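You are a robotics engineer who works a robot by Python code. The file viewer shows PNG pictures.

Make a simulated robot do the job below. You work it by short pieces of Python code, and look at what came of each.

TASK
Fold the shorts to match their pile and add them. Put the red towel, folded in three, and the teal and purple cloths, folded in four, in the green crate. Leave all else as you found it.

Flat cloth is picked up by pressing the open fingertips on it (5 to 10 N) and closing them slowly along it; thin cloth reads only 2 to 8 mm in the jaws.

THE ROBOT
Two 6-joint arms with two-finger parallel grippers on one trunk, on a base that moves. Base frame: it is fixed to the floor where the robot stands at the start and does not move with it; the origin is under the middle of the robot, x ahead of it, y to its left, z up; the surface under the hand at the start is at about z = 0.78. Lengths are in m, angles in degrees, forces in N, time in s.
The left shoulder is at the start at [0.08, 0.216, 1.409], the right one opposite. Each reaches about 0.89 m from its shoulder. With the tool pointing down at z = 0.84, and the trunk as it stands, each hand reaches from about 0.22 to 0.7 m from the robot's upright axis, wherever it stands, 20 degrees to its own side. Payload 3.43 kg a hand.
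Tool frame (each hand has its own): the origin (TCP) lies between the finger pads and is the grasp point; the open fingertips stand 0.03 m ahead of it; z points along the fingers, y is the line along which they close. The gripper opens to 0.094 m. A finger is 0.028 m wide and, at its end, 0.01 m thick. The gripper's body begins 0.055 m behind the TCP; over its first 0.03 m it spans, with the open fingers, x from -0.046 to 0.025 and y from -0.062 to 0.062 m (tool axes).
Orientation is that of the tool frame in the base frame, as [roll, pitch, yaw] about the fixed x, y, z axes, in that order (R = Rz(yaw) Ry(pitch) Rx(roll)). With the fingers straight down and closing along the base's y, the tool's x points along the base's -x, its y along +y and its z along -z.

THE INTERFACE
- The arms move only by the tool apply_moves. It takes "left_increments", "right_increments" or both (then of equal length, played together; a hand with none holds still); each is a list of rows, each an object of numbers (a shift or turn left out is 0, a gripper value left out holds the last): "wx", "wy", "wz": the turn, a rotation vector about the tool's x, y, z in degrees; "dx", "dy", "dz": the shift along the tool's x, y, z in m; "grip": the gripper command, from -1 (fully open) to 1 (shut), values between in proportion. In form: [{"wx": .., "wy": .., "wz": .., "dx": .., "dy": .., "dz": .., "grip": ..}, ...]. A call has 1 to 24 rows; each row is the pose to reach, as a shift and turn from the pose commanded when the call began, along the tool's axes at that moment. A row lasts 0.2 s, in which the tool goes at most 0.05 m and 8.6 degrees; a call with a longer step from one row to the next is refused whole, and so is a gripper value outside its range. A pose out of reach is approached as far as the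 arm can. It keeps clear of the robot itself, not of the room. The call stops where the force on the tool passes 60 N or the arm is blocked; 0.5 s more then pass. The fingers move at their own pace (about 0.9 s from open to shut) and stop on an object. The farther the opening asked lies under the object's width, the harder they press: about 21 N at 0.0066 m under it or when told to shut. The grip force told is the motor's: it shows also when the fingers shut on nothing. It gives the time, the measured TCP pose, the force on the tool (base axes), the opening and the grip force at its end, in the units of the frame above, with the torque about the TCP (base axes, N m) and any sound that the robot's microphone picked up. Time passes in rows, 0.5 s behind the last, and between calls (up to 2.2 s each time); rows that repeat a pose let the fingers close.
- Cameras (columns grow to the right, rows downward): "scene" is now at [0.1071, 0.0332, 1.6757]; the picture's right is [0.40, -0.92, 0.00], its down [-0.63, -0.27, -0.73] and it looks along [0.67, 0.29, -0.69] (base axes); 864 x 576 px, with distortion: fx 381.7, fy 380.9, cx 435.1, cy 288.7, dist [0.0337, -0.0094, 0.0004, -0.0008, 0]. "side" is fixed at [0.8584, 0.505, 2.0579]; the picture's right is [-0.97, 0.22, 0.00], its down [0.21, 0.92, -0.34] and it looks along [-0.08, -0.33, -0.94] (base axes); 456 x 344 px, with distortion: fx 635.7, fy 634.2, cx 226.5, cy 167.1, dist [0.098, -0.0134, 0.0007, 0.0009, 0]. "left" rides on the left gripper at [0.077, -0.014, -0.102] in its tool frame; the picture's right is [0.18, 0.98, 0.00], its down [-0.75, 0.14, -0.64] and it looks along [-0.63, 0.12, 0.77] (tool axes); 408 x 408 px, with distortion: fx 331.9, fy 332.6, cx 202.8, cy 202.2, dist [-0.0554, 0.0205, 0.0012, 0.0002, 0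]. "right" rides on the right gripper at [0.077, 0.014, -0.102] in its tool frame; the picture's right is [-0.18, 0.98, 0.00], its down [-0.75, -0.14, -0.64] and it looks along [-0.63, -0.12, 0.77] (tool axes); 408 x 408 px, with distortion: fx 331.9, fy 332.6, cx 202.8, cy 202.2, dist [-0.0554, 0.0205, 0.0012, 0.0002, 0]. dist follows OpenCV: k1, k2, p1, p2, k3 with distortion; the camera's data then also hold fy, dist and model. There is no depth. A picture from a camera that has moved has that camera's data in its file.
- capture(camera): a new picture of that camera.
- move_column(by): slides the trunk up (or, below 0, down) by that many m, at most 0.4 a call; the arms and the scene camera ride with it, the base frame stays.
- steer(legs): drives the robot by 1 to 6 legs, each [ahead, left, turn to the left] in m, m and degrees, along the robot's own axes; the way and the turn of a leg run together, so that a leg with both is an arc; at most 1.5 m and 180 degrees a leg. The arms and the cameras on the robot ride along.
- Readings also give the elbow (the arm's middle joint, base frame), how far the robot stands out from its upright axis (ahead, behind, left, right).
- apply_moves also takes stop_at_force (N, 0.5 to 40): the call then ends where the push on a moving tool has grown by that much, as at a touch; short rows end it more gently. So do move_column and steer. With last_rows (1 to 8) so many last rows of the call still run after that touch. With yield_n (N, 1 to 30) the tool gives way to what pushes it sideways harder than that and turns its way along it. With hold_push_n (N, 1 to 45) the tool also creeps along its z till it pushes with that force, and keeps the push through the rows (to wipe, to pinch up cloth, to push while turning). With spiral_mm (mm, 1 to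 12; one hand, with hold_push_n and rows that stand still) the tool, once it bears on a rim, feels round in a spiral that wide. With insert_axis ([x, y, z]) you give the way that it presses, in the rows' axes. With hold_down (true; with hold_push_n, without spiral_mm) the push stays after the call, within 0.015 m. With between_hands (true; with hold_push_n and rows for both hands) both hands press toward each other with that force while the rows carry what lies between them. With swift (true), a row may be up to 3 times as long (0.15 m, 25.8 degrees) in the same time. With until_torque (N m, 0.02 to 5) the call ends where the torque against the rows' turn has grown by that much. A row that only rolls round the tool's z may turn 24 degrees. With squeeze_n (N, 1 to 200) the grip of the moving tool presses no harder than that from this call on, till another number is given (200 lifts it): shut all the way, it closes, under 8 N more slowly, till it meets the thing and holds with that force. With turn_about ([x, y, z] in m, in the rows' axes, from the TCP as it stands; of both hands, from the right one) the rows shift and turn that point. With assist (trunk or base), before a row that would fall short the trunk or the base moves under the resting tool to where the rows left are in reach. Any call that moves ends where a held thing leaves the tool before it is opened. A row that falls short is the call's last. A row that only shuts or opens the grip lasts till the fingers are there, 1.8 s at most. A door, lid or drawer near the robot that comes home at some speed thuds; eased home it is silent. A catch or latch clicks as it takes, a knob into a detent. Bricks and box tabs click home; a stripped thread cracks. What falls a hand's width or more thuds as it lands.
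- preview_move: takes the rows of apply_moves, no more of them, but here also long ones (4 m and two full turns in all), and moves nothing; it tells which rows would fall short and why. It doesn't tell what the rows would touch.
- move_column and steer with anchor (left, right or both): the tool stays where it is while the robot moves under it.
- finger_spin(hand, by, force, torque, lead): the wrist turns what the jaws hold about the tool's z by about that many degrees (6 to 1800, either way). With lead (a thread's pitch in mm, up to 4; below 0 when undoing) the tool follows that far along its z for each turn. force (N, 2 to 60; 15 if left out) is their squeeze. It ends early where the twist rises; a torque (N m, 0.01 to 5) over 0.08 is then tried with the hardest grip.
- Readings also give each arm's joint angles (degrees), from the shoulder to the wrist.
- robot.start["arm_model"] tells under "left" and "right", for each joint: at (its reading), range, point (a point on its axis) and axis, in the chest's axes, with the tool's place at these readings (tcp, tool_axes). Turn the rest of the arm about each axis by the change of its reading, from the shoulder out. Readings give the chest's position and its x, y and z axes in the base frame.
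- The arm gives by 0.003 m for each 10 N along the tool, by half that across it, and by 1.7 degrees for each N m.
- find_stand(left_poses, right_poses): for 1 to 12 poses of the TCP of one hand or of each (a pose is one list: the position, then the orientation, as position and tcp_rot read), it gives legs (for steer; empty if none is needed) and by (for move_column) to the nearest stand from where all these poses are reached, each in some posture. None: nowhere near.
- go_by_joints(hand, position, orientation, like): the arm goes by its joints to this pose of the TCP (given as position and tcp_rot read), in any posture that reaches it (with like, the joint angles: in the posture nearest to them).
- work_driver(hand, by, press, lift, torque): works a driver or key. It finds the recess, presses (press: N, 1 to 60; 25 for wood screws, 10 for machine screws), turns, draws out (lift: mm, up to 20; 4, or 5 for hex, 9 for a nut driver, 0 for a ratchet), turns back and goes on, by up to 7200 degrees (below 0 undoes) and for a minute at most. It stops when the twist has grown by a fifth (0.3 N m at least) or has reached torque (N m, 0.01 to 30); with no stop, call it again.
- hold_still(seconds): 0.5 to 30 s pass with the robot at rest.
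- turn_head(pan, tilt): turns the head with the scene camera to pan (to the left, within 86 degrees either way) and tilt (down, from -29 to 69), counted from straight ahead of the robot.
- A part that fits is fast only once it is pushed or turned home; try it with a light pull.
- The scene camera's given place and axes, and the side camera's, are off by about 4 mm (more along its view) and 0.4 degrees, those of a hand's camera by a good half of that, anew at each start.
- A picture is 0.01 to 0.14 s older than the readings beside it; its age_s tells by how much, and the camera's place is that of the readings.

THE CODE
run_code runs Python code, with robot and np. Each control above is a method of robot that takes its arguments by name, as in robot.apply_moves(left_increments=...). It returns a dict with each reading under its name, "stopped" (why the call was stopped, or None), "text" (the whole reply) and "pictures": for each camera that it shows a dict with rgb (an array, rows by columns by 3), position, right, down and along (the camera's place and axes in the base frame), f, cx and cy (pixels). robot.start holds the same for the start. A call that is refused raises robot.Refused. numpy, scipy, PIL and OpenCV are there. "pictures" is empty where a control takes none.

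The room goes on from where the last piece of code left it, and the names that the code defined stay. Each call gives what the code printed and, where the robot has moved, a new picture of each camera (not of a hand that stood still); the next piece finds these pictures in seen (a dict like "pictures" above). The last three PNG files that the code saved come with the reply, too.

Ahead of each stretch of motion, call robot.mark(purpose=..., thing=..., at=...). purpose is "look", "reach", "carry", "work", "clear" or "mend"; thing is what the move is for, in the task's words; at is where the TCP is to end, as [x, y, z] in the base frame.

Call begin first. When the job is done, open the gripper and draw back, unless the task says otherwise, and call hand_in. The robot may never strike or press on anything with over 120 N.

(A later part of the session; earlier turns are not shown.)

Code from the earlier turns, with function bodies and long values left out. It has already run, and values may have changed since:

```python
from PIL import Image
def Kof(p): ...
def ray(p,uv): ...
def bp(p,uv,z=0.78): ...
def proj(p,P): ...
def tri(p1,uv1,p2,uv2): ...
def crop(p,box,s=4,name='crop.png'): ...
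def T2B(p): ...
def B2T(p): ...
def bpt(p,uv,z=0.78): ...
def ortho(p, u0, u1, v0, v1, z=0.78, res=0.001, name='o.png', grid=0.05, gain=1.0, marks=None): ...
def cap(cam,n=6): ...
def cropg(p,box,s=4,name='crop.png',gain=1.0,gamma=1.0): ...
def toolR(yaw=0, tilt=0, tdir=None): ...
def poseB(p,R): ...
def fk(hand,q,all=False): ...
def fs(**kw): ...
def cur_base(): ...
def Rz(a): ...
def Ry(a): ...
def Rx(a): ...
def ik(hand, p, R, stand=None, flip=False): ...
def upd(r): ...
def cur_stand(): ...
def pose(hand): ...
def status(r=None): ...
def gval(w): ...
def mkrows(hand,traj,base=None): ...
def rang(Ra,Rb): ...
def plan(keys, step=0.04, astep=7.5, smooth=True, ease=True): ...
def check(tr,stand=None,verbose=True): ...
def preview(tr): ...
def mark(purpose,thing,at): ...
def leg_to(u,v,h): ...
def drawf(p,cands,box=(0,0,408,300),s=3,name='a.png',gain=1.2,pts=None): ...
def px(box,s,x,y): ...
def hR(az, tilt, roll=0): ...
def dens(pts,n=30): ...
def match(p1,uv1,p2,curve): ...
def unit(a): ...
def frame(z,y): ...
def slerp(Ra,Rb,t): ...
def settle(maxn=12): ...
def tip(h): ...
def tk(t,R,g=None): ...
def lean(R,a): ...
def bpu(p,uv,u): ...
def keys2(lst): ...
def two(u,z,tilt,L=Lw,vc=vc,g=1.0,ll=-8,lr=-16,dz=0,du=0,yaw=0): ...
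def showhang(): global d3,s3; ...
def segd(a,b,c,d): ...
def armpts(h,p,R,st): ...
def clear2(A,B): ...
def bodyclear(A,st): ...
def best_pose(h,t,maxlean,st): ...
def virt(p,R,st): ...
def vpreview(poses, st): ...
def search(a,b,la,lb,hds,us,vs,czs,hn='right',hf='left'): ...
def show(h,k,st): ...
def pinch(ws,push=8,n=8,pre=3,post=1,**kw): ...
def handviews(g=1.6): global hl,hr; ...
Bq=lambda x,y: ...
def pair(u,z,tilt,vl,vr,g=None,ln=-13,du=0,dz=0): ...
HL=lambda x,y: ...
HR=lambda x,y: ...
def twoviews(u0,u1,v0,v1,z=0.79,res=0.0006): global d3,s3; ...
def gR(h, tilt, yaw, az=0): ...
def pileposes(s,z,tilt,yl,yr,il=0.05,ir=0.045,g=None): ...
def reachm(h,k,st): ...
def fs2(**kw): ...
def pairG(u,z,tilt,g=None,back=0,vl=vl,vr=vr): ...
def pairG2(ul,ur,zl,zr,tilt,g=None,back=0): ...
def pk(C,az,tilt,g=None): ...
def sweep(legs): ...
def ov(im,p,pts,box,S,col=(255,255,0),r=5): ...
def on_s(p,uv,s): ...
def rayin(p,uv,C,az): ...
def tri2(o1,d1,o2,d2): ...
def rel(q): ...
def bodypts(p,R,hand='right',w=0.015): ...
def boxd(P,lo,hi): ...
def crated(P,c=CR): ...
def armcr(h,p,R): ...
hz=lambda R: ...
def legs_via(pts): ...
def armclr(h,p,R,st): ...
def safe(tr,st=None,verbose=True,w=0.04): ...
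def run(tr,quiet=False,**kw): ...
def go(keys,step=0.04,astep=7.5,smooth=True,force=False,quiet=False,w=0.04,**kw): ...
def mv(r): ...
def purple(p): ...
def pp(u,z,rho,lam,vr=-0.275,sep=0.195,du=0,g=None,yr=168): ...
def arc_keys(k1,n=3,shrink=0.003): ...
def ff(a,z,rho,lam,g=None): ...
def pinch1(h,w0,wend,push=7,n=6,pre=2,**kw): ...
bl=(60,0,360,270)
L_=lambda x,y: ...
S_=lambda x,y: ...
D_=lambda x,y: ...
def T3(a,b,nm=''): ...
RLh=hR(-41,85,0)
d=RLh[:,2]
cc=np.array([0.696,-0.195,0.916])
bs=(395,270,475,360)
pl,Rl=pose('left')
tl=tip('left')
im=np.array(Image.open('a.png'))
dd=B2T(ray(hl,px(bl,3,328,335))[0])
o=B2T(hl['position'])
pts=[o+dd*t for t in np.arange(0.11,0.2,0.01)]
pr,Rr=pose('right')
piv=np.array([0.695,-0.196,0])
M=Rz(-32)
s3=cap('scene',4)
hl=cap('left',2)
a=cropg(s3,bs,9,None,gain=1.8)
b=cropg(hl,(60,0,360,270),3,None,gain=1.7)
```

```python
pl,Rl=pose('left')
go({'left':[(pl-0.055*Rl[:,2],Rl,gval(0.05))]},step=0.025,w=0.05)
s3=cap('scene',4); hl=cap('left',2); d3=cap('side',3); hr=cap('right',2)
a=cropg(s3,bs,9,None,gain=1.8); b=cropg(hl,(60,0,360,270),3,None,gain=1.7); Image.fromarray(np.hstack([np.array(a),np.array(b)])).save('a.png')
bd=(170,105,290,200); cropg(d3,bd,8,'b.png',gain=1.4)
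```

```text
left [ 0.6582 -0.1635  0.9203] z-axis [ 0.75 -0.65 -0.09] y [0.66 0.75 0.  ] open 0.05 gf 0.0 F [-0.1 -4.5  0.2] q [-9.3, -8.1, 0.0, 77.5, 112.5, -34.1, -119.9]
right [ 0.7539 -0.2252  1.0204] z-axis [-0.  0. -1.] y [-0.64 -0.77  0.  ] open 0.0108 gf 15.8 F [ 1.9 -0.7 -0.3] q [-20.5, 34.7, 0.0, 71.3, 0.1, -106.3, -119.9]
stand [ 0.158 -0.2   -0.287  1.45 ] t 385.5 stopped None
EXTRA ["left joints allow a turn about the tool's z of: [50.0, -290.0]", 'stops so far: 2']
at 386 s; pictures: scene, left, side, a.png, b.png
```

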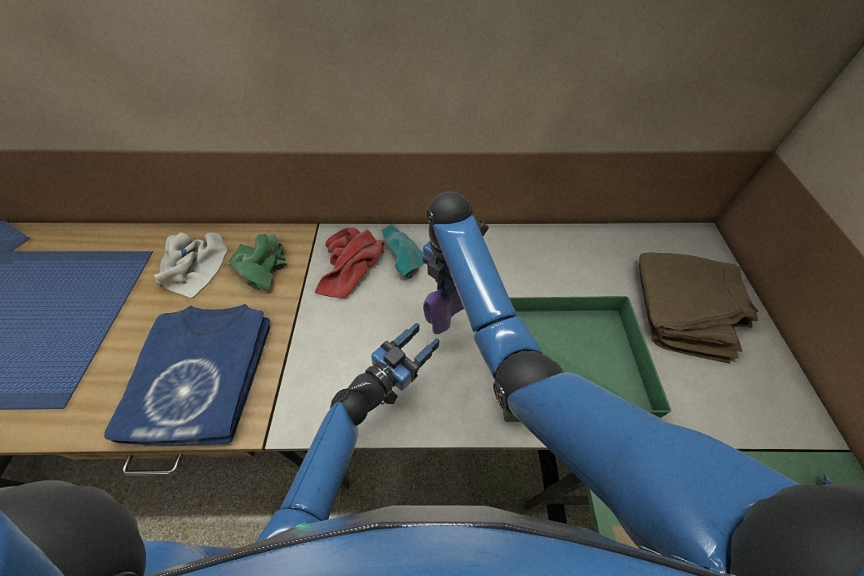

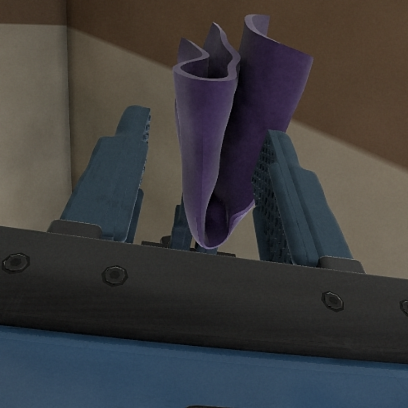

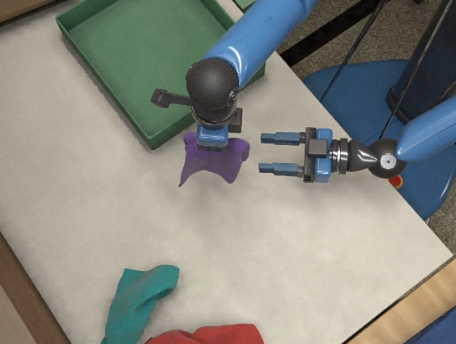

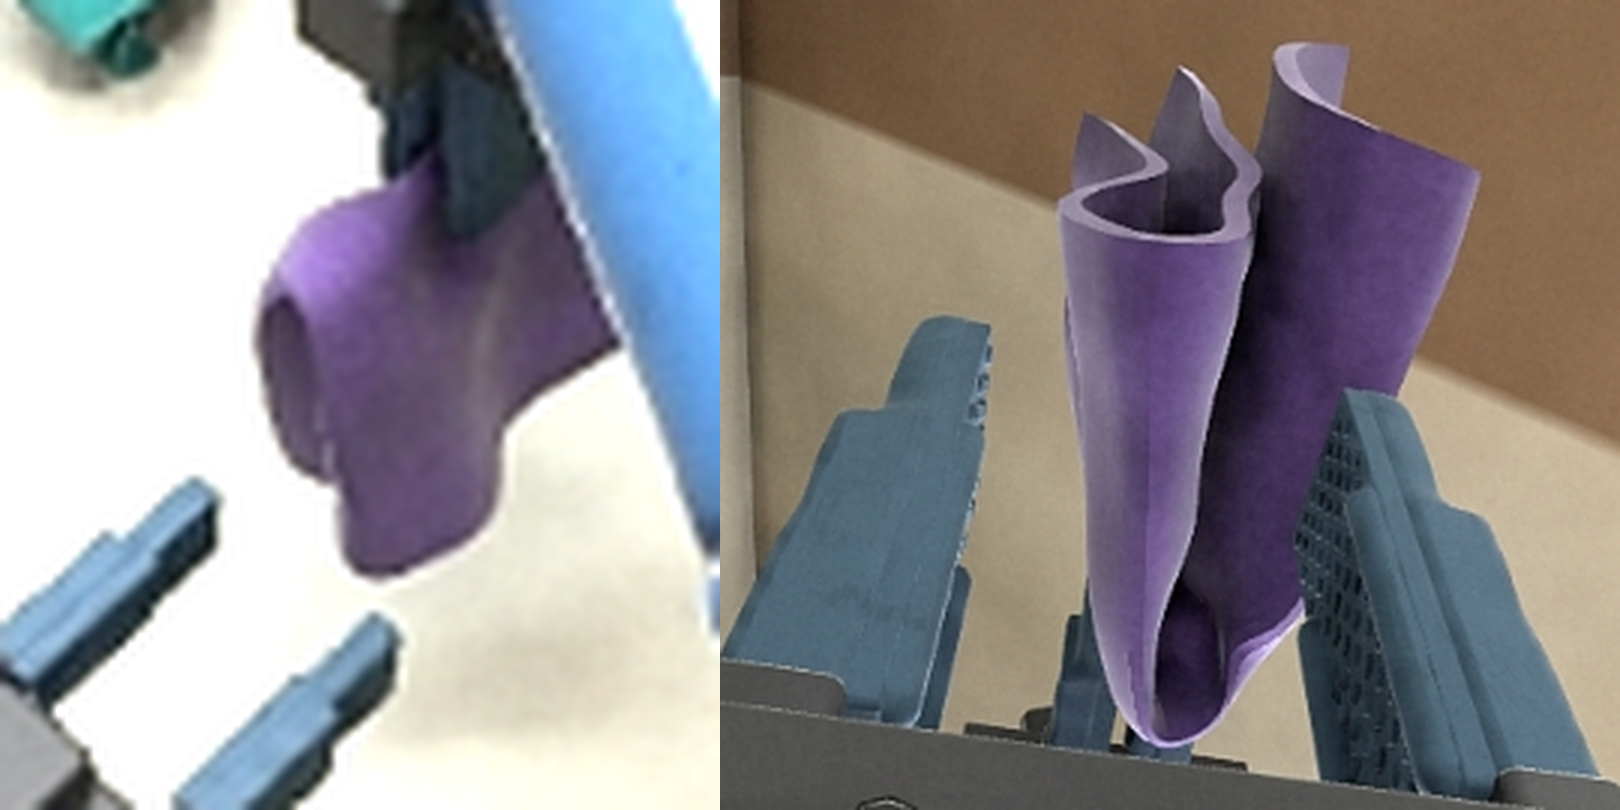

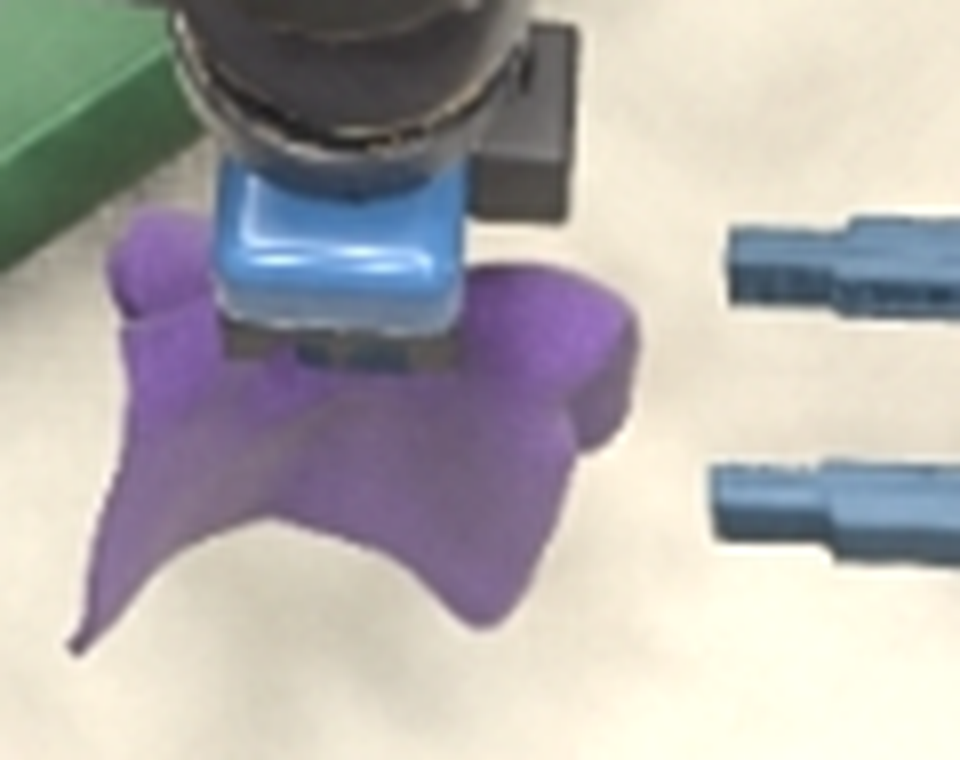

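```python
pl,Rl=pose('left'); tl=tip('left')
S_=lambda x,y:px(bs,9,x,y); L_=lambda x,y:px(bl,3,x-720,y); D_=lambda x,y:px(bd,8,x,y)
for xy in [(340,520),(350,565),(385,578),(440,560),(485,530),(500,490),(505,430),(560,380),(620,345)]:
    q=bpt(s3,S_(*xy),0.895); print('R outer',q.round(3),(Rl.T@(q-tl)).round(3),((proj(hl,T2B(q))[0]+0.5-np.array(bl[:2]))*3+[720,0]).round(0))
c1=T3((hl,L_(1478,170)),(d3,D_(490,628)),'L corner')
cv=dens([L_(*q) for q in [(1478,170),(1380,130),(1320,105),(1285,70),(1285,48)]])
for xy in [(440,590),(390,548),(330,528),(270,515)]:
    q=np.array(match(d3,D_(*xy),hl,cv)[0][0]); print('bottom',q,(Rl.T@(q-tl)).round(4))
cv=dens([L_(*q) for q in [(1478,170),(1440,300),(1400,400)]])
for xy in [(530,570),(560,500)]:
    q=np.array(match(d3,D_(*xy),hl,cv)[0][0]); print('fold edge',q,(Rl.T@(q-tl)).round(4))
```

```text
R outer [ 0.709 -0.195  0.895] [0.02  0.01  0.031] [1231.  251.]
R outer [ 0.695 -0.197  0.895] [ 0.021 -0.001  0.022] [1168.  254.]
R outer [ 0.691 -0.207  0.895] [ 0.02  -0.011  0.025] [1108.  238.]
R outer [ 0.697 -0.221  0.895] [ 0.019 -0.018  0.039] [1065.  209.]
R outer [ 0.706 -0.233  0.895] [ 0.018 -0.022  0.054] [1052.  187.]
R outer [ 0.718 -0.238  0.895] [ 0.017 -0.017  0.066] [1081.  178.]
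R outer [ 0.737 -0.239  0.895] [ 0.015 -0.006  0.081] [1136.  172.]
R outer [ 0.752 -0.255  0.895] [ 0.013 -0.007  0.103] [1130.  151.]
R outer [ 0.764 -0.272  0.895] [ 0.011 -0.013  0.122] [1108.  131.]
L corner [ 0.7533 -0.1783  0.8789] 0.0055 in left tip frame [0.0338 0.0512 0.055 ]
bottom [ 0.756 -0.196  0.877] [0.0344 0.0396 0.0688]
bottom [ 0.759 -0.213  0.876] [0.0341 0.0287 0.0822]
bottom [ 0.768 -0.226  0.874] [0.0347 0.0248 0.0977]
bottom [ 0.778 -0.237  0.874] [0.0333 0.0231 0.1124]
fold edge [ 0.745 -0.174  0.921] [-0.0073  0.0491  0.0421]
fold edge [ 0.733 -0.177  0.92 ] [-0.0056  0.0389  0.0351]
at 386 s; pictures: none, as the robot has not moved
```

```python
RLh=hR(-74,88,180); d=RLh[:,2]; cc=np.array([0.750,-0.177,0.90])
pl,Rl=pose('left')
ks=[tk([0.675,-0.15,0.92],hR(-52,86,60),gval(0.04)),tk([0.70,-0.135,0.915],hR(-64,87,120)),tk(cc-0.035*d,RLh)]
tr=plan({'left':ks},step=0.035,astep=8.3); ok=check(tr) and safe(tr); r=preview(tr)
if ok and 'short' not in r['text']:
    run(tr)
    s3=cap('scene',4); hl=cap('left',2); d3=cap('side',3)
    bs=(380,265,470,355); a=cropg(s3,bs,9,None,gain=1.8); b=cropg(hl,(60,0,360,270),3,None,gain=1.5); Image.fromarray(np.hstack([np.array(a),np.array(b)])).save('a.png')
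    bd=(170,120,290,230); cropg(d3,bd,8,'b.png',gain=1.4)
```

```text
left rows 23 min margin -14.9 at 22 q [  9.  31.   0.  17.  93. -83.  48.] max dq 14 elbow zmin 1.09
left hand would fall short: row 22, 23 (row 22: the arm is stretched; short by 0.007 m and 7.0 degrees; the last pose is in reach with the trunk moved by -0.1 m; with assist the robot looks for a place from which the rows are in reach)
at 386 s; pictures: scene, side
```

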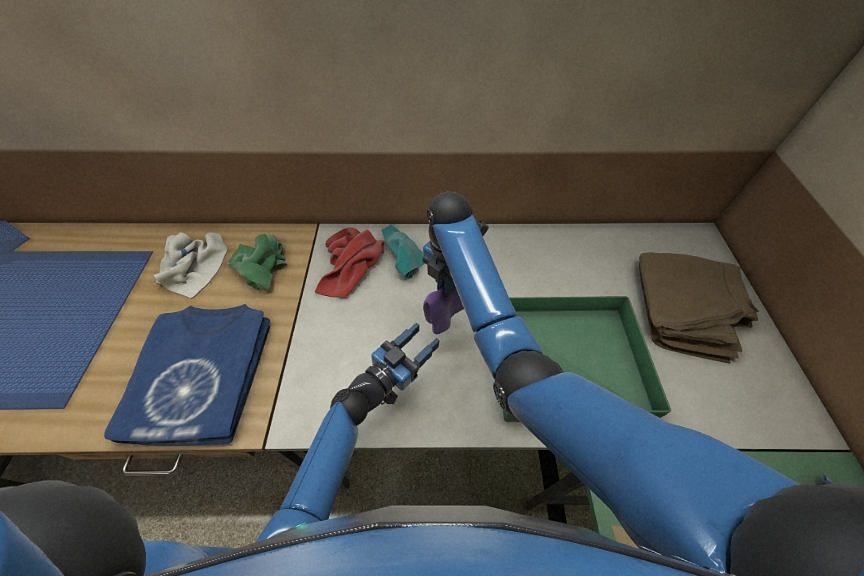

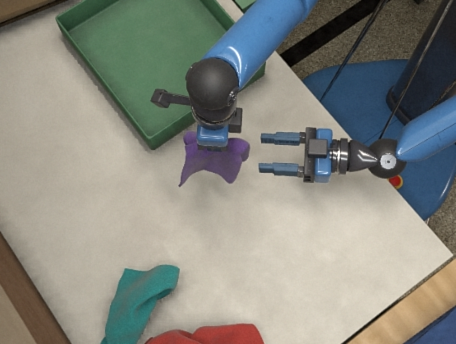

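```python
pr,Rr=pose('right'); M=Rz(32); cc=piv+M@(np.array([0.750,-0.177,0.90])-piv); print(cc)
RLh=hR(-43,85,180); d=RLh[:,2]
ks=[tk([0.672,-0.15,0.92],hR(-42,85,60),gval(0.04)),tk([0.68,-0.13,0.915],hR(-43,85,120)),tk(cc-0.035*d,RLh)]
kr=[(piv+Rz(a)@(pr-piv),Rz(a)@Rr) for a in (16,32,32)]
tr=plan({'left':ks,'right':kr},step=0.035,astep=8.3); ok=check(tr) and safe(tr); r=preview(tr)
if ok and 'short' not in r['text']:
    run(tr)
    s3=cap('scene',4); hl=cap('left',2); d3=cap('side',3)
    bs=(370,265,460,355); a=cropg(s3,bs,9,None,gain=1.8); b=cropg(hl,(60,0,360,270),3,None,gain=1.5); Image.fromarray(np.hstack([np.array(a),np.array(b)])).save('a.png')
    bd=(180,130,300,240); cropg(d3,bd,8,'b.png',gain=1.4)
```

```text
[ 0.73157418 -0.15074153  0.9       ]
left rows 23 min margin 52.4 at 0 q [  -9.   -8.    0.   78.  112.  -35. -115.] max dq 9 elbow zmin 1.09
right rows 23 min margin 8.9 at 0 q [ -21.   35.    0.   71.    0. -106. -121.] max dq 2 elbow zmin 1.17
left arm-crate 0.347 arm-table 0.144 body-crate 0.198 finger-crate 0.169 body-table 0.052 umax 0.727
right arm-crate 0.335 arm-table 0.394 body-crate 0.241 finger-crate 0.179 body-table 0.295 umax 0.858
arm-arm 0.153 hand-hand 0.081
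every row is in reach
left [ 0.6839 -0.106   0.9056] z-axis [ 0.73 -0.68 -0.08] y [-0.68 -0.73  0.01] open 0.04 gf 0.0 F [ 1.5 -3.1 -0.5] q [3.7, -2.4, 0.0, 68.3, 105.9, -48.6, 62.2]
right [ 0.7596 -0.1896  1.0202] z-axis [-0. -0. -1.] y [-0.14 -0.99  0.  ] open 0.0106 gf 15.3 F [ 2.  -2.6 -0.6] q [-23.7, 38.2, 0.0, 65.2, -0.1, -103.5, -148.4]
stand [ 0.157 -0.2   -0.281  1.45 ] t 391.2 stopped None
EXTRA ["left joints allow a turn about the tool's z of: [230.0, -110.0]", "right joints allow a turn about the tool's z of: [320.0, -20.0]", 'stops so far: 2']
at 392 s; pictures: scene, right, left, side, a.png, b.png
```

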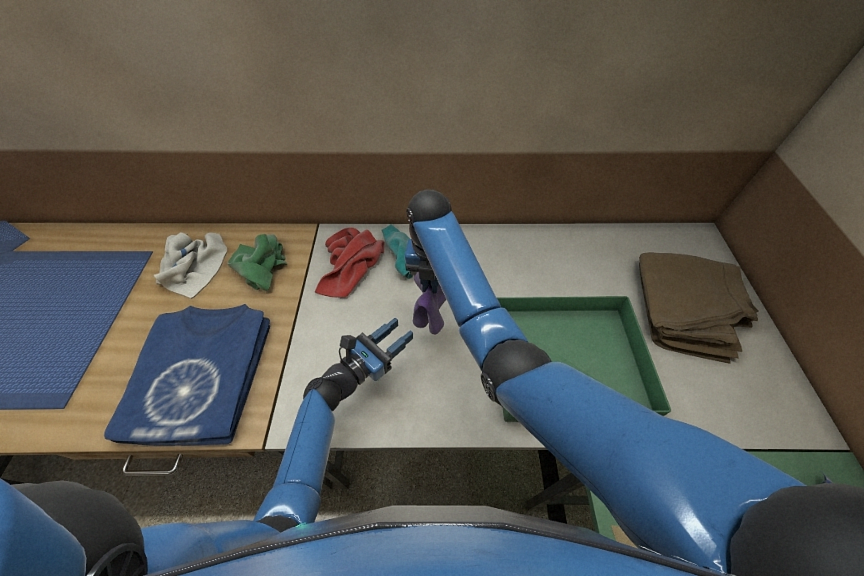

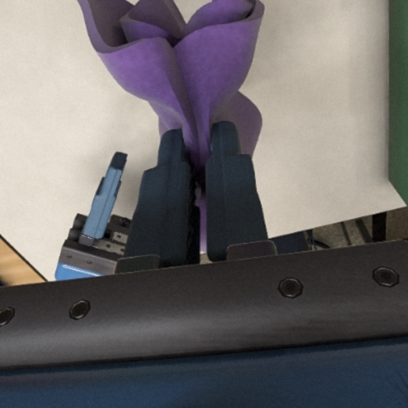

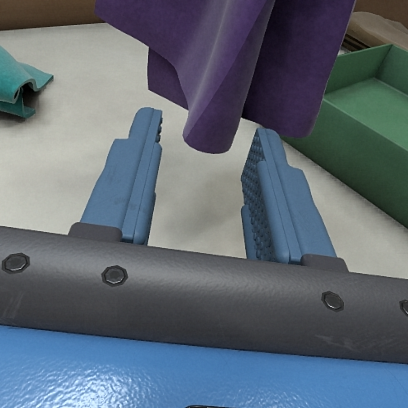

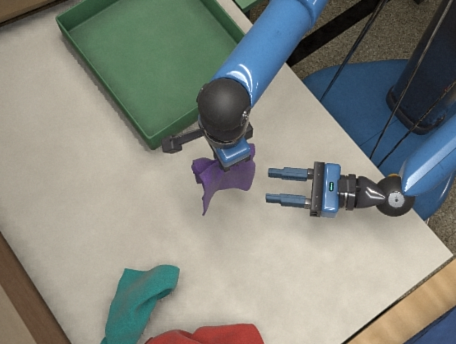

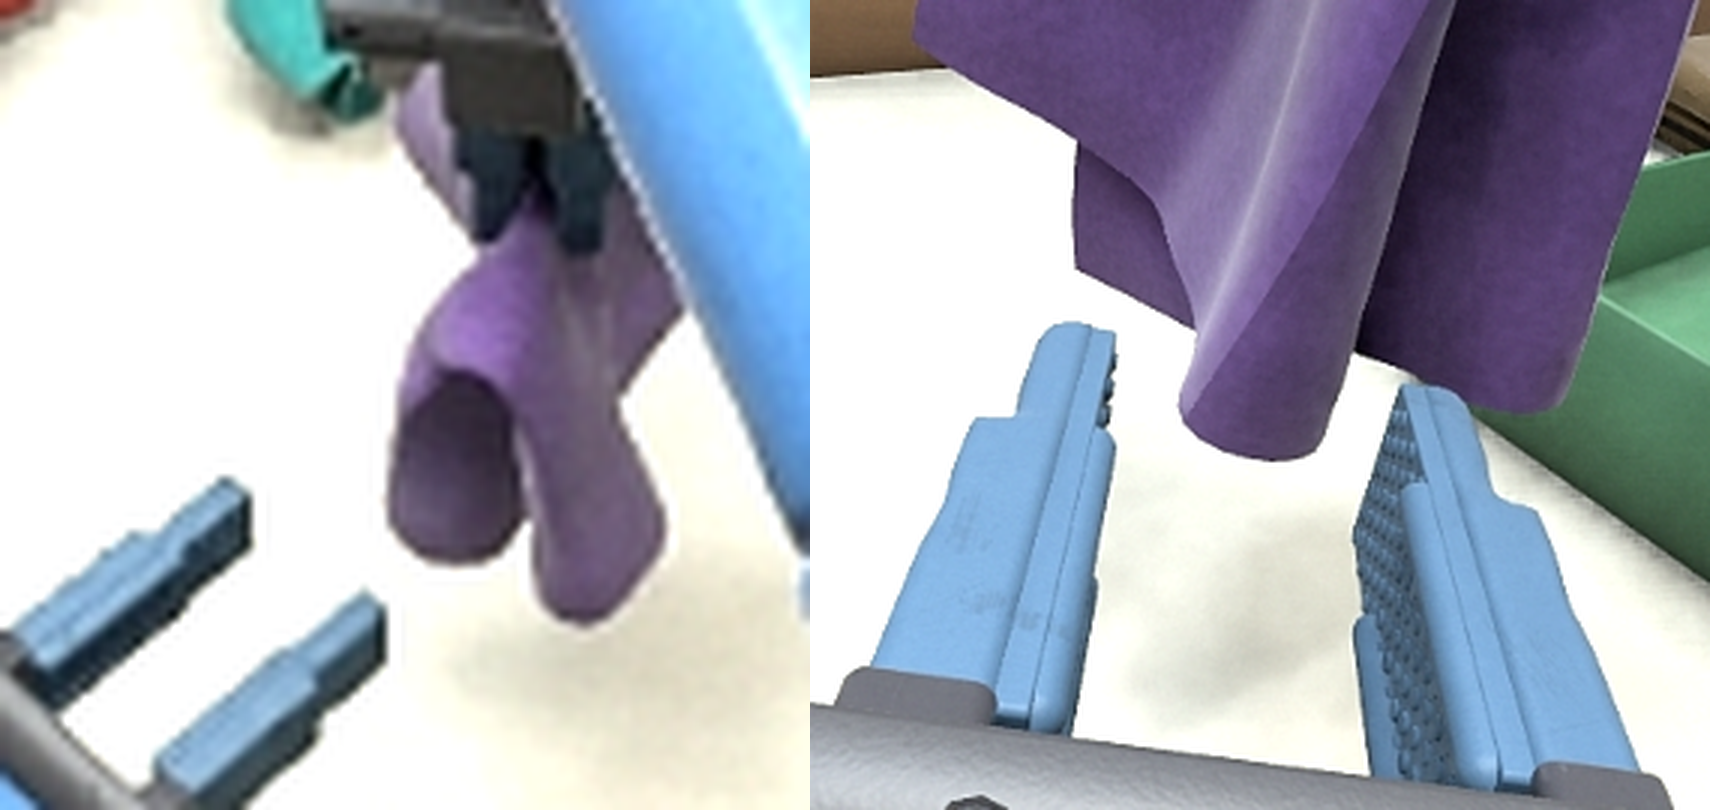

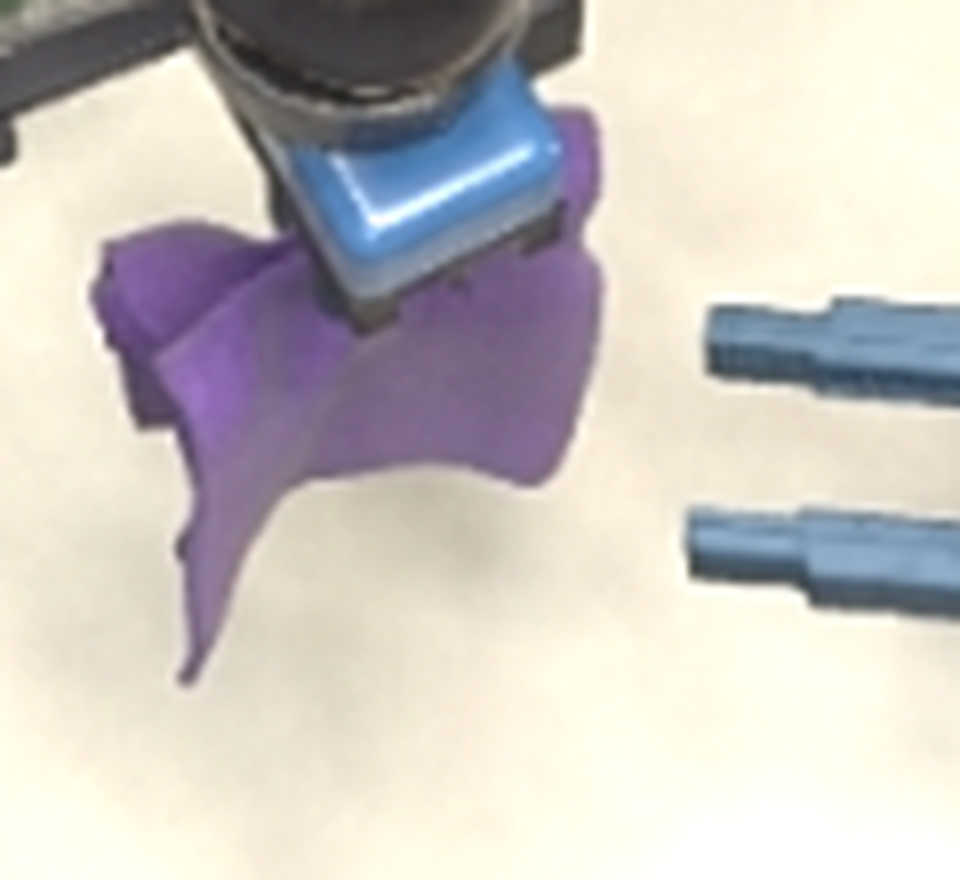

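```python
pl,Rl=pose('left'); tl=tip('left')
S_=lambda x,y:px(bs,9,x,y); L_=lambda x,y:px(bl,3,x-810,y); D_=lambda x,y:px(bd,8,x,y)
cvL=dens([L_(*q) for q in [(1160,205),(1195,320),(1182,410),(1200,440),(1240,457),(1285,460),(1318,445),(1330,415)]])
for xy in [(390,500),(410,545),(460,562),(505,550),(525,520)]:
    for q,e in match(s3,S_(*xy),hl,cvL): print(xy,q,e,(Rl.T@(np.array(q)-tl)).round(3))
for xy in [(1195,320),(1182,410),(1200,440),(1270,460),(1325,435)]:
    q=bpt(hl,L_(*xy),0.882); print(xy,q.round(3),(Rl.T@(q-tl)).round(3))
T3((hl,L_(915,45)),(d3,D_(185,685)),'D'); T3((hl,L_(1190,425)),(d3,D_(535,487)),'crease')
cv=dens([L_(*q) for q in [(1190,415),(1270,280),(1350,150),(1430,20)]])
for xy in [(395,420),(410,375),(435,340)]: 
    for q,e in match(s3,S_(*xy),hl,cv): print('crease',q,e,(Rl.T@(np.array(q)-tl)).round(3))
```

```text
(390, 500) [0.737, -0.146, 0.882] 0.0 [-0.018 -0.007  0.038]
(410, 545) [0.724, -0.152, 0.879] 0.0001 [-0.021  0.006  0.033]
(460, 562) [0.719, -0.166, 0.88] 0.0013 [-0.02   0.02   0.039]
(505, 550) [0.727, -0.178, 0.871] 0.0007 [-0.028  0.023  0.053]
(525, 520) [0.747, -0.183, 0.852] 0.0002 [-0.045  0.013  0.073]
(1195, 320) [ 0.765 -0.172  0.882] [-0.015 -0.007  0.076]
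(1182, 410) [ 0.739 -0.147  0.882] [-0.018 -0.008  0.04 ]
(1200, 440) [ 0.73  -0.144  0.882] [-0.019 -0.004  0.031]
(1270, 460) [ 0.719 -0.152  0.882] [-0.019  0.009  0.029]
(1325, 435) [ 0.72  -0.168  0.882] [-0.018  0.021  0.04 ]
D [ 0.8397 -0.1486  0.9161] 0.0042 in left tip frame [ 0.0229 -0.075   0.1117]
crease [ 0.7373 -0.1495  0.8793] 0.0028 in left tip frame [-0.0204 -0.0047  0.0407]
crease [0.713, -0.152, 0.961] 0.0016 [0.059 0.014 0.018]
crease [0.722, -0.158, 0.961] 0.0103 [0.06  0.013 0.029]
crease [0.73, -0.165, 0.96] 0.0157 [0.06  0.012 0.039]
at 392 s; pictures: none, as the robot has not moved
```

```python
pg=pl+Rl@np.array([0.001,-0.002,0.062])
tr=plan({'left':[(pl+Rl@np.array([0,-0.002,0.012]),Rl,gval(0.06)),(pg,Rl,gval(0.06))]},step=0.016)
tr['left']+=[(pg+Rl@np.array([0,-0.003,0]),Rl,gval(0.04)),(pg+Rl@np.array([0,-0.004,0]),Rl,gval(0.022))]+[(pg+Rl@np.array([0,-0.004,0]),Rl,1.0)]*3
print(check(tr),safe(tr,w=0.06)); run(tr)
s3=cap('scene',3); hl=cap('left',2); d3=cap('side',3)
a=cropg(s3,bs,9,None,gain=1.8); b=cropg(hl,(60,0,360,270),3,None,gain=1.7); Image.fromarray(np.hstack([np.array(a),np.array(b)])).save('a.png'); cropg(d3,bd,8,'b.png',gain=1.4)
```

```text
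left rows 10 min margin 50.7 at 4 q [ -4.   6.   0.  57. 113. -43.  56.] max dq 3 elbow zmin 1.09
left arm-crate 0.360 arm-table 0.138 body-crate 0.208 finger-crate 0.169 body-table 0.080 umax 0.783
arm-arm 0.130 hand-hand 0.078
True True
left [ 0.7337 -0.1437  0.9016] z-axis [ 0.73 -0.68 -0.08] y [-0.68 -0.73  0.01] open 0.0081 gf 19.8 F [ 1.  -4.2 -0.6] q [-3.0, 6.7, 0.0, 56.7, 112.8, -43.7, 56.3]
right [ 0.7596 -0.1895  1.0201] z-axis [-0. -0. -1.] y [-0.14 -0.99  0.  ] open 0.0106 gf 14.7 F [ 2.  -2.9 -0.7] q [-23.7, 38.2, 0.0, 65.2, -0.1, -103.5, -148.4]
stand [ 0.157 -0.2   -0.281  1.45 ] t 394.8 stopped None
EXTRA ['left_mean force: [2.6, -3.52, -0.7]', 'right_mean force: [2.92, -1.88, -0.64]', "left joints allow a turn about the tool's z of: [220.0, -110.0]", 'stops so far: 2']
at 395 s; pictures: scene, left, side, a.png, b.png
```

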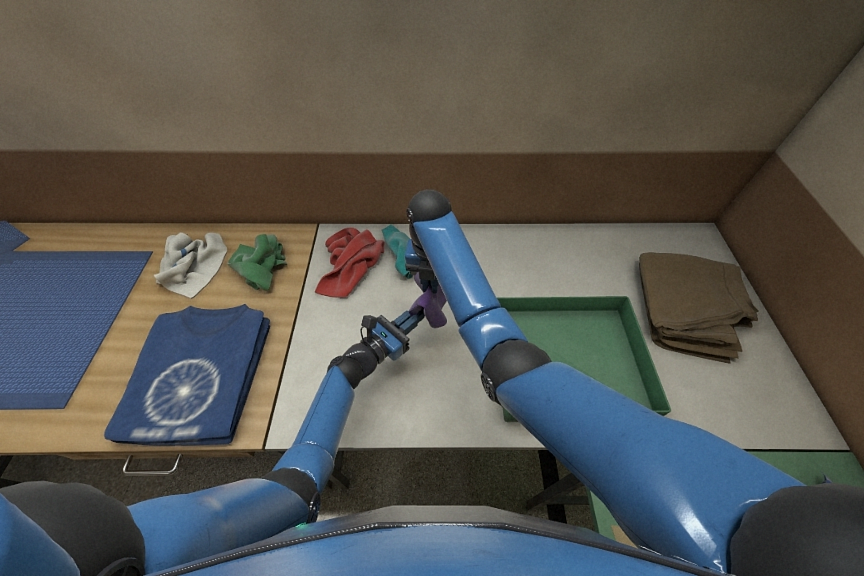

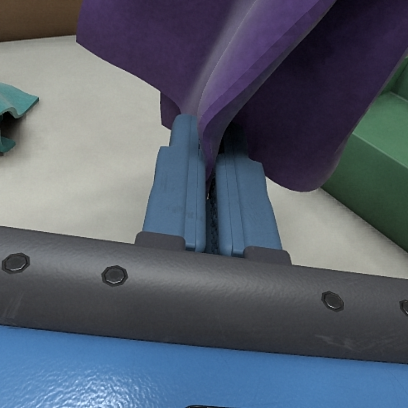

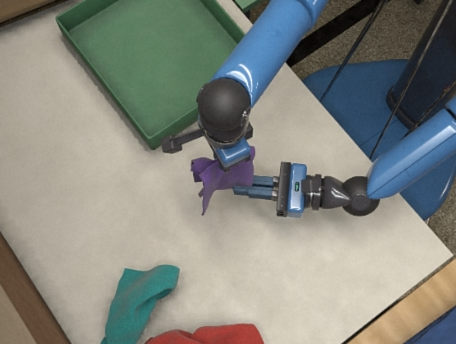

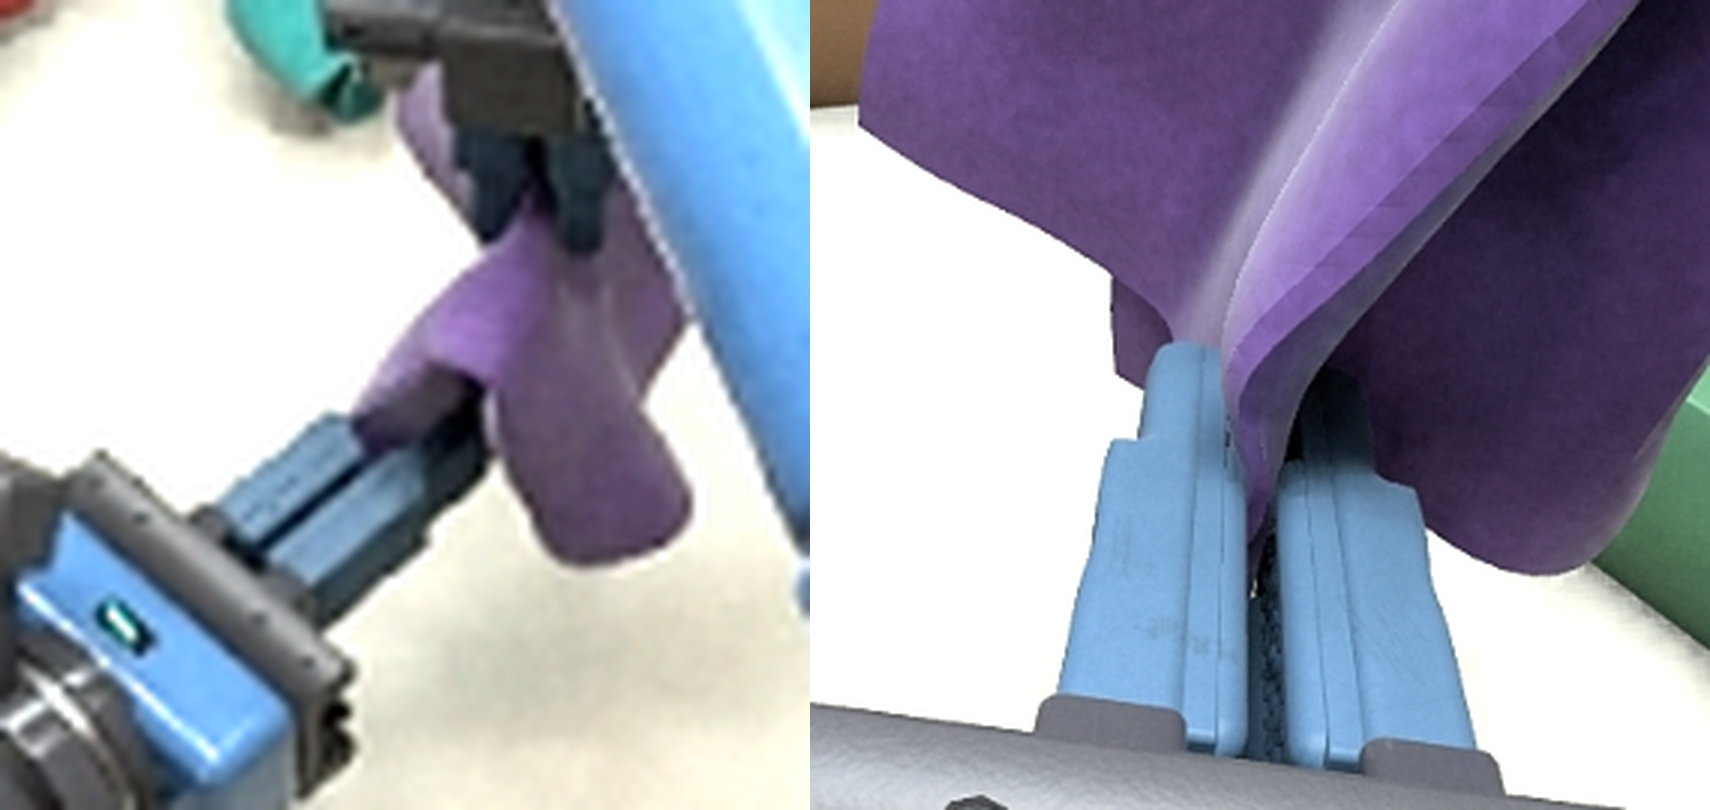

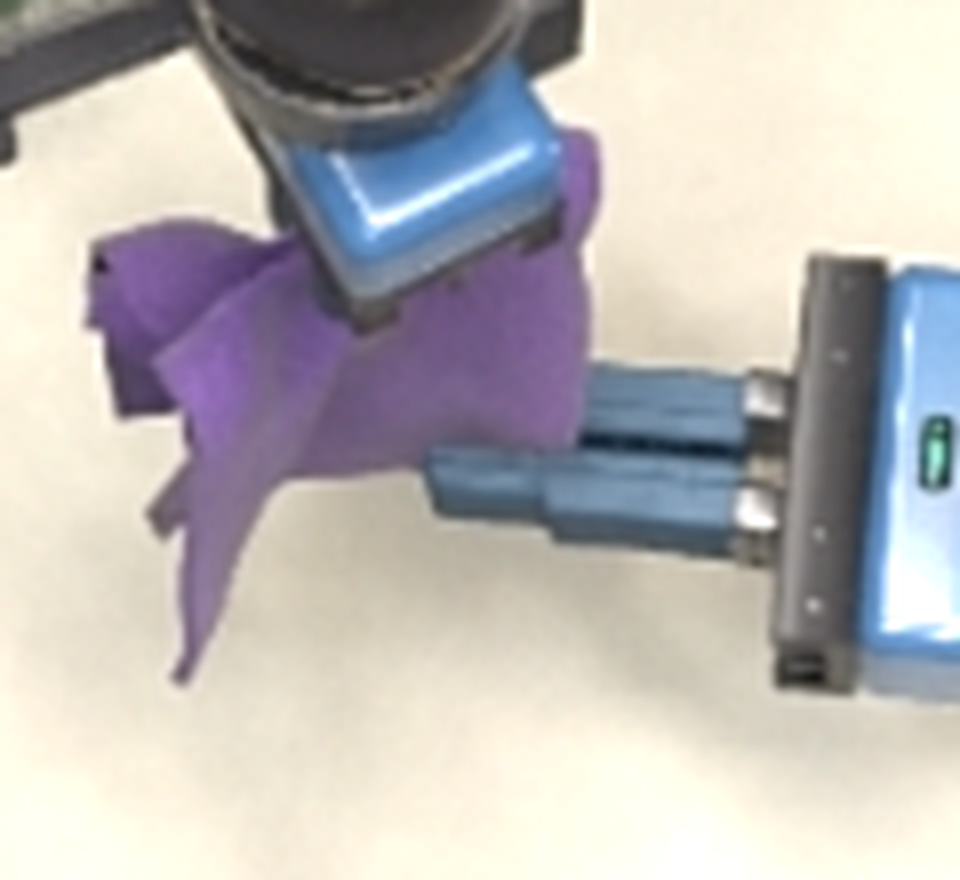

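```python
pl,Rl=pose('left'); pr,Rr=pose('right')
RL2=hR(-35,90,-32); tL=np.array([0.73,-0.17,1.06])
zr=RL2[:,0]; RR2=frame(zr,np.cross(zr,RL2[:,2])); print(RR2.round(2))
gp=tL+0.028*RL2[:,2]+0.004*zr
g=gval(0.05)
kl=[tk([0.75,-0.165,0.915],hR(-42,86,160)),tk([0.745,-0.16,0.96],hR(-40,87,100)),tk([0.74,-0.165,1.02],hR(-37,89,35)),tk(tL,RL2)]
kr=[tk([0.765,-0.23,1.0],slerp(Rr,RR2,0.15),g),tk([0.76,-0.285,1.04],slerp(Rr,RR2,0.6)),tk([0.74,-0.27,1.10],slerp(Rr,RR2,0.9)),tk(gp-0.085*zr,RR2)]
tr=plan({'left':kl,'right':kr},step=0.035,astep=8.3); ok=check(tr) and safe(tr); r=preview(tr)
print(show('right',tk(gp,RR2),cur_stand()))
if ok and 'short' not in r['text']:
    tr['left']=[(pl,Rl,None)]*2+tr['left']; tr['right']=[(pr,Rr,g)]*2+tr['right']
    run(tr)
    s3=cap('scene',4); hr=cap('right',2); d3=cap('side',3)
    bs=(365,210,485,345); bd=(170,90,290,225); a=cropg(s3,bs,6,None,gain=1.8); b=cropg(d3,bd,6,None,gain=1.4); Image.fromarray(np.hstack([np.array(a),np.array(b)])).save('a.png'); cropg(hr,(40,0,380,280),3,'h.png',gain=1.4)
```

```text
[[ 0.82 -0.49  0.3 ]
 [-0.57 -0.69  0.43]
 [-0.   -0.53 -0.85]]
left rows 27 min margin 46.7 at 26 q [  -9.   -8.    0.  100.   86.  -25. -117.] max dq 7 elbow zmin 1.09
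right rows 27 min margin 5.6 at 21 q [  -9.   23.    0.  110.   23. -109. -126.] max dq 4 elbow zmin 1.13
left arm-crate 0.362 arm-table 0.142 body-crate 0.213 finger-crate 0.180 body-table 0.077 umax 0.775
right arm-crate 0.305 arm-table 0.355 body-crate 0.242 finger-crate 0.177 body-table 0.296 umax 0.858
arm-arm 0.125 hand-hand 0.068
left hand would fall short: row 21, 22, 23, 24 (row 21: joint 6 at its end (1 is at the shoulder); short by 0.004 m and 80.0 degrees; another posture of the arm reaches the last pose; with assist the robot looks for a place from which the rows are in reach)
right q[ -16.   22.    0.   98.   19.  -94. -123.] m21
at 395 s; pictures: scene, side
```

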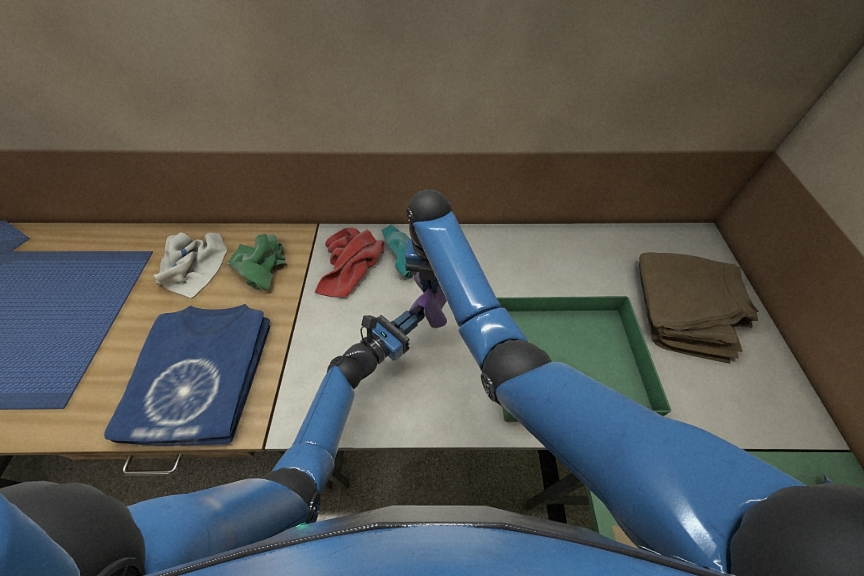

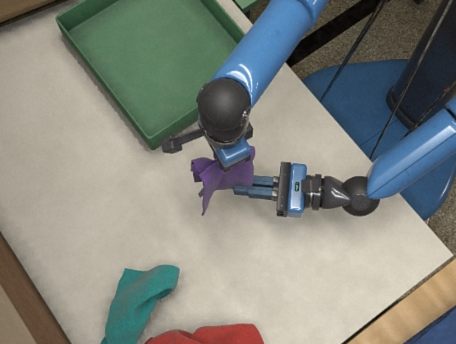

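```python
tr['left']=[(pl,Rl,None)]*2+tr['left']; tr['right']=[(pr,Rr,g)]*2+tr['right']
run(tr)
s3=cap('scene',4); hr=cap('right',2); d3=cap('side',3)
bs=(365,210,485,345); bd=(170,90,290,225); a=cropg(s3,bs,6,None,gain=1.8); b=cropg(d3,bd,6,None,gain=1.4); Image.fromarray(np.hstack([np.array(a),np.array(b)])).save('a.png'); cropg(hr,(40,0,380,280),3,'h.png',gain=1.4)
```

```text
left [ 0.7051 -0.1533  1.0597] z-axis [ 0.82 -0.57  0.  ] y [0.48 0.69 0.54] open 0.0079 gf 19.0 F [-0.4 -4.4 -1.1] q [-9.4, -8.3, 0.0, 100.1, 86.4, -25.4, -118.5]
right [ 0.7198 -0.2346  1.1543] z-axis [ 0.3   0.43 -0.85] y [-0.48 -0.7  -0.53] open 0.0497 gf 0.1 F [ 2.1 -1.7 -1.5] q [-12.6, 23.5, 0.0, 111.0, 22.3, -108.4, -121.1]
stand [ 0.158 -0.2   -0.281  1.45 ] t 402.4 stopped None
EXTRA ["left joints allow a turn about the tool's z of: [50.0, -290.0]", "right joints allow a turn about the tool's z of: [290.0, -50.0]", 'stops so far: 2']
at 406 s; pictures: scene, right, left, side, a.png, h.png
```

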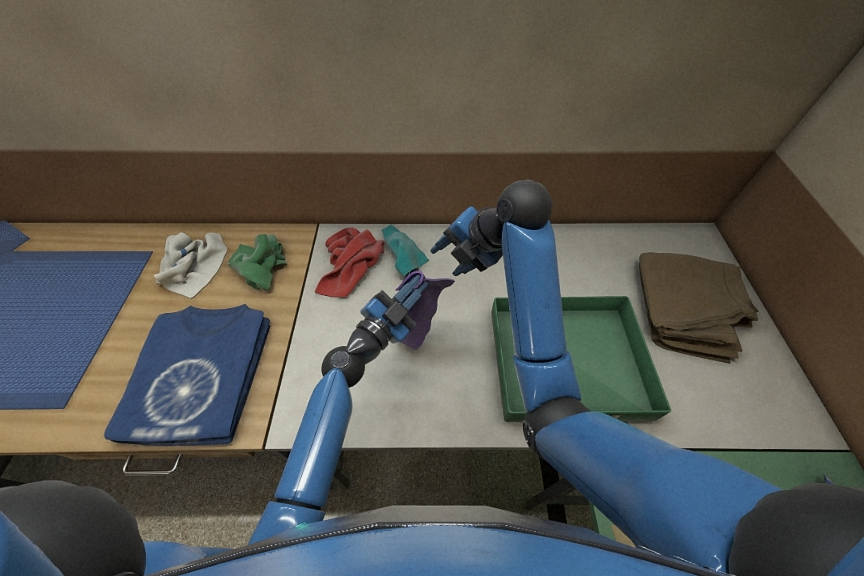

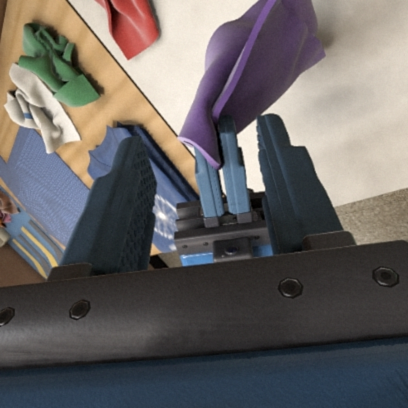

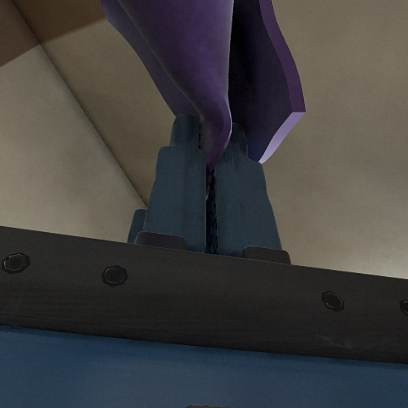

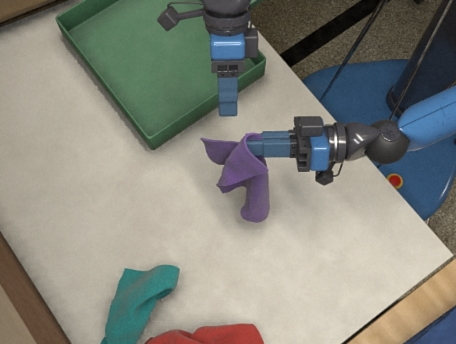

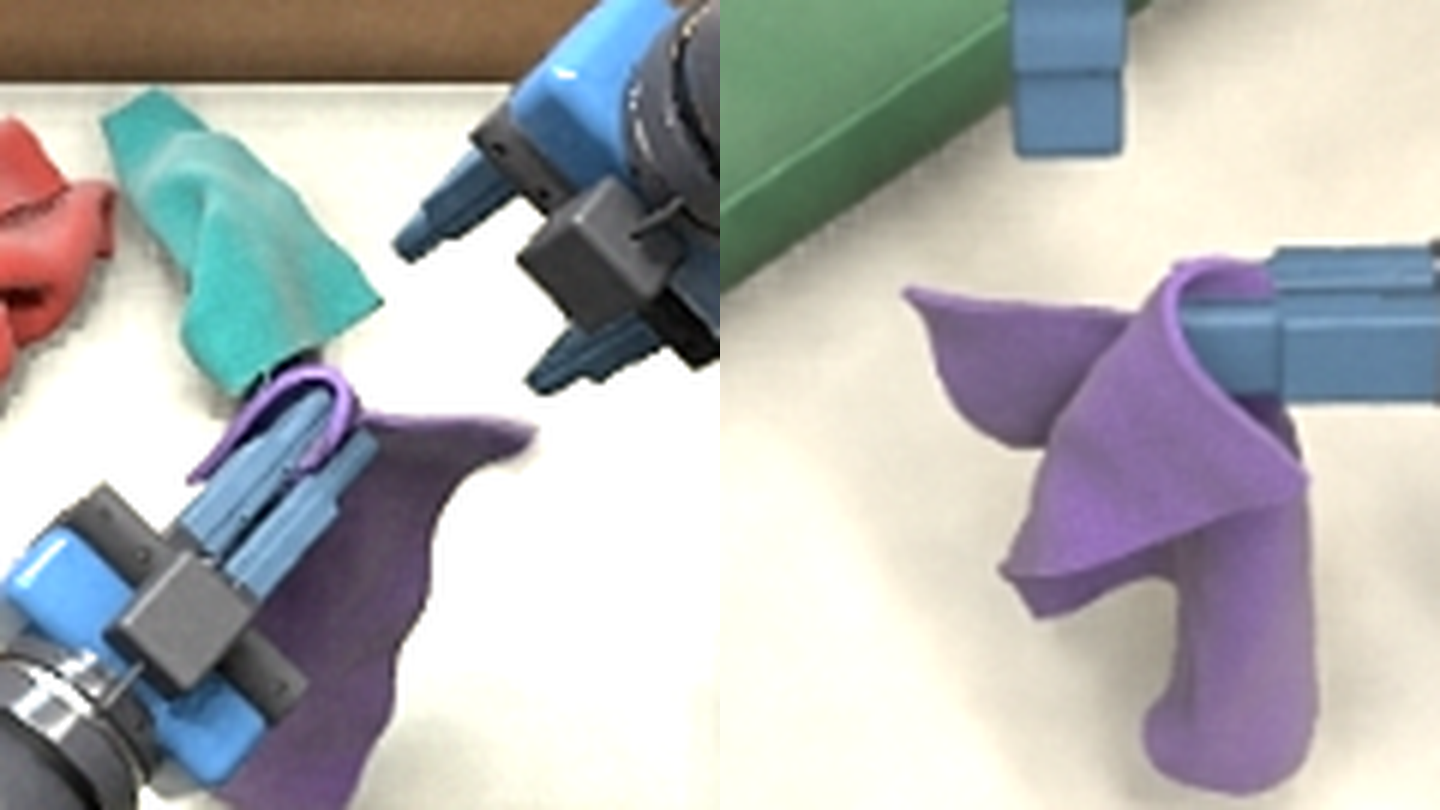

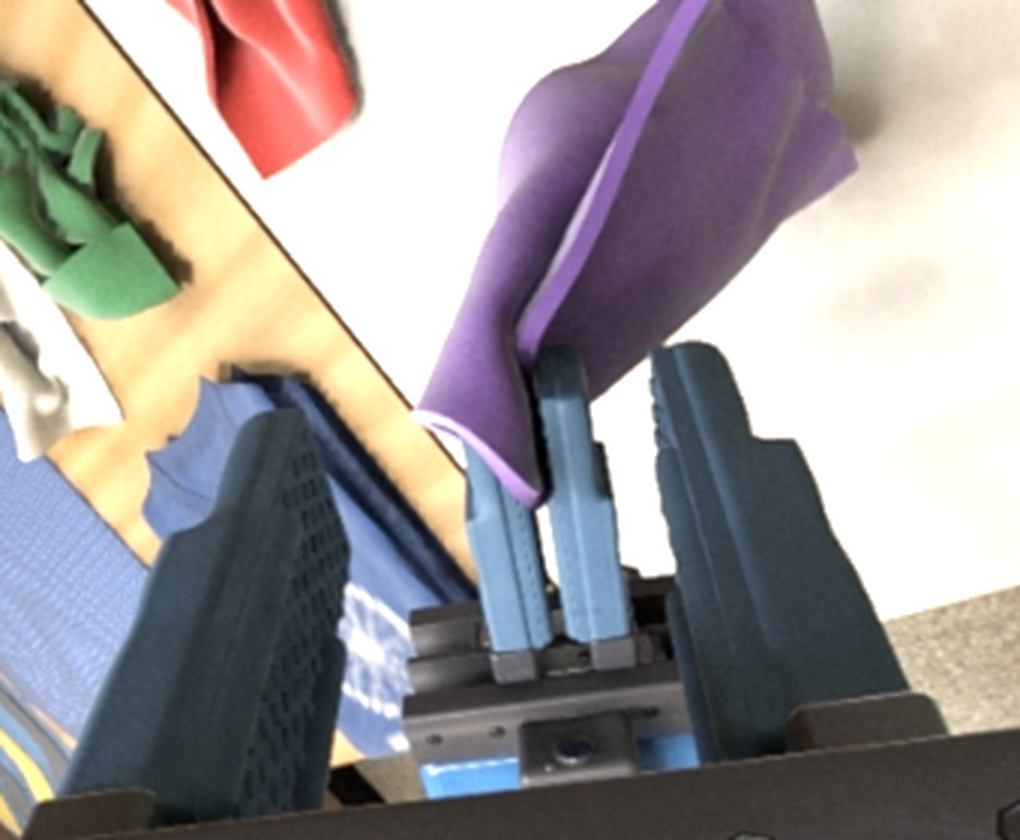

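```python
s3=cap('scene',4); d3=cap('side',3)
bs=(405,255,475,325); bd=(185,120,255,190); a=cropg(s3,bs,10,None,gain=1.8); b=cropg(d3,bd,10,None,gain=1.4); Image.fromarray(np.hstack([np.array(a),np.array(b)])).save('a.png')
```

```text
at 406 s; pictures: a.png
```

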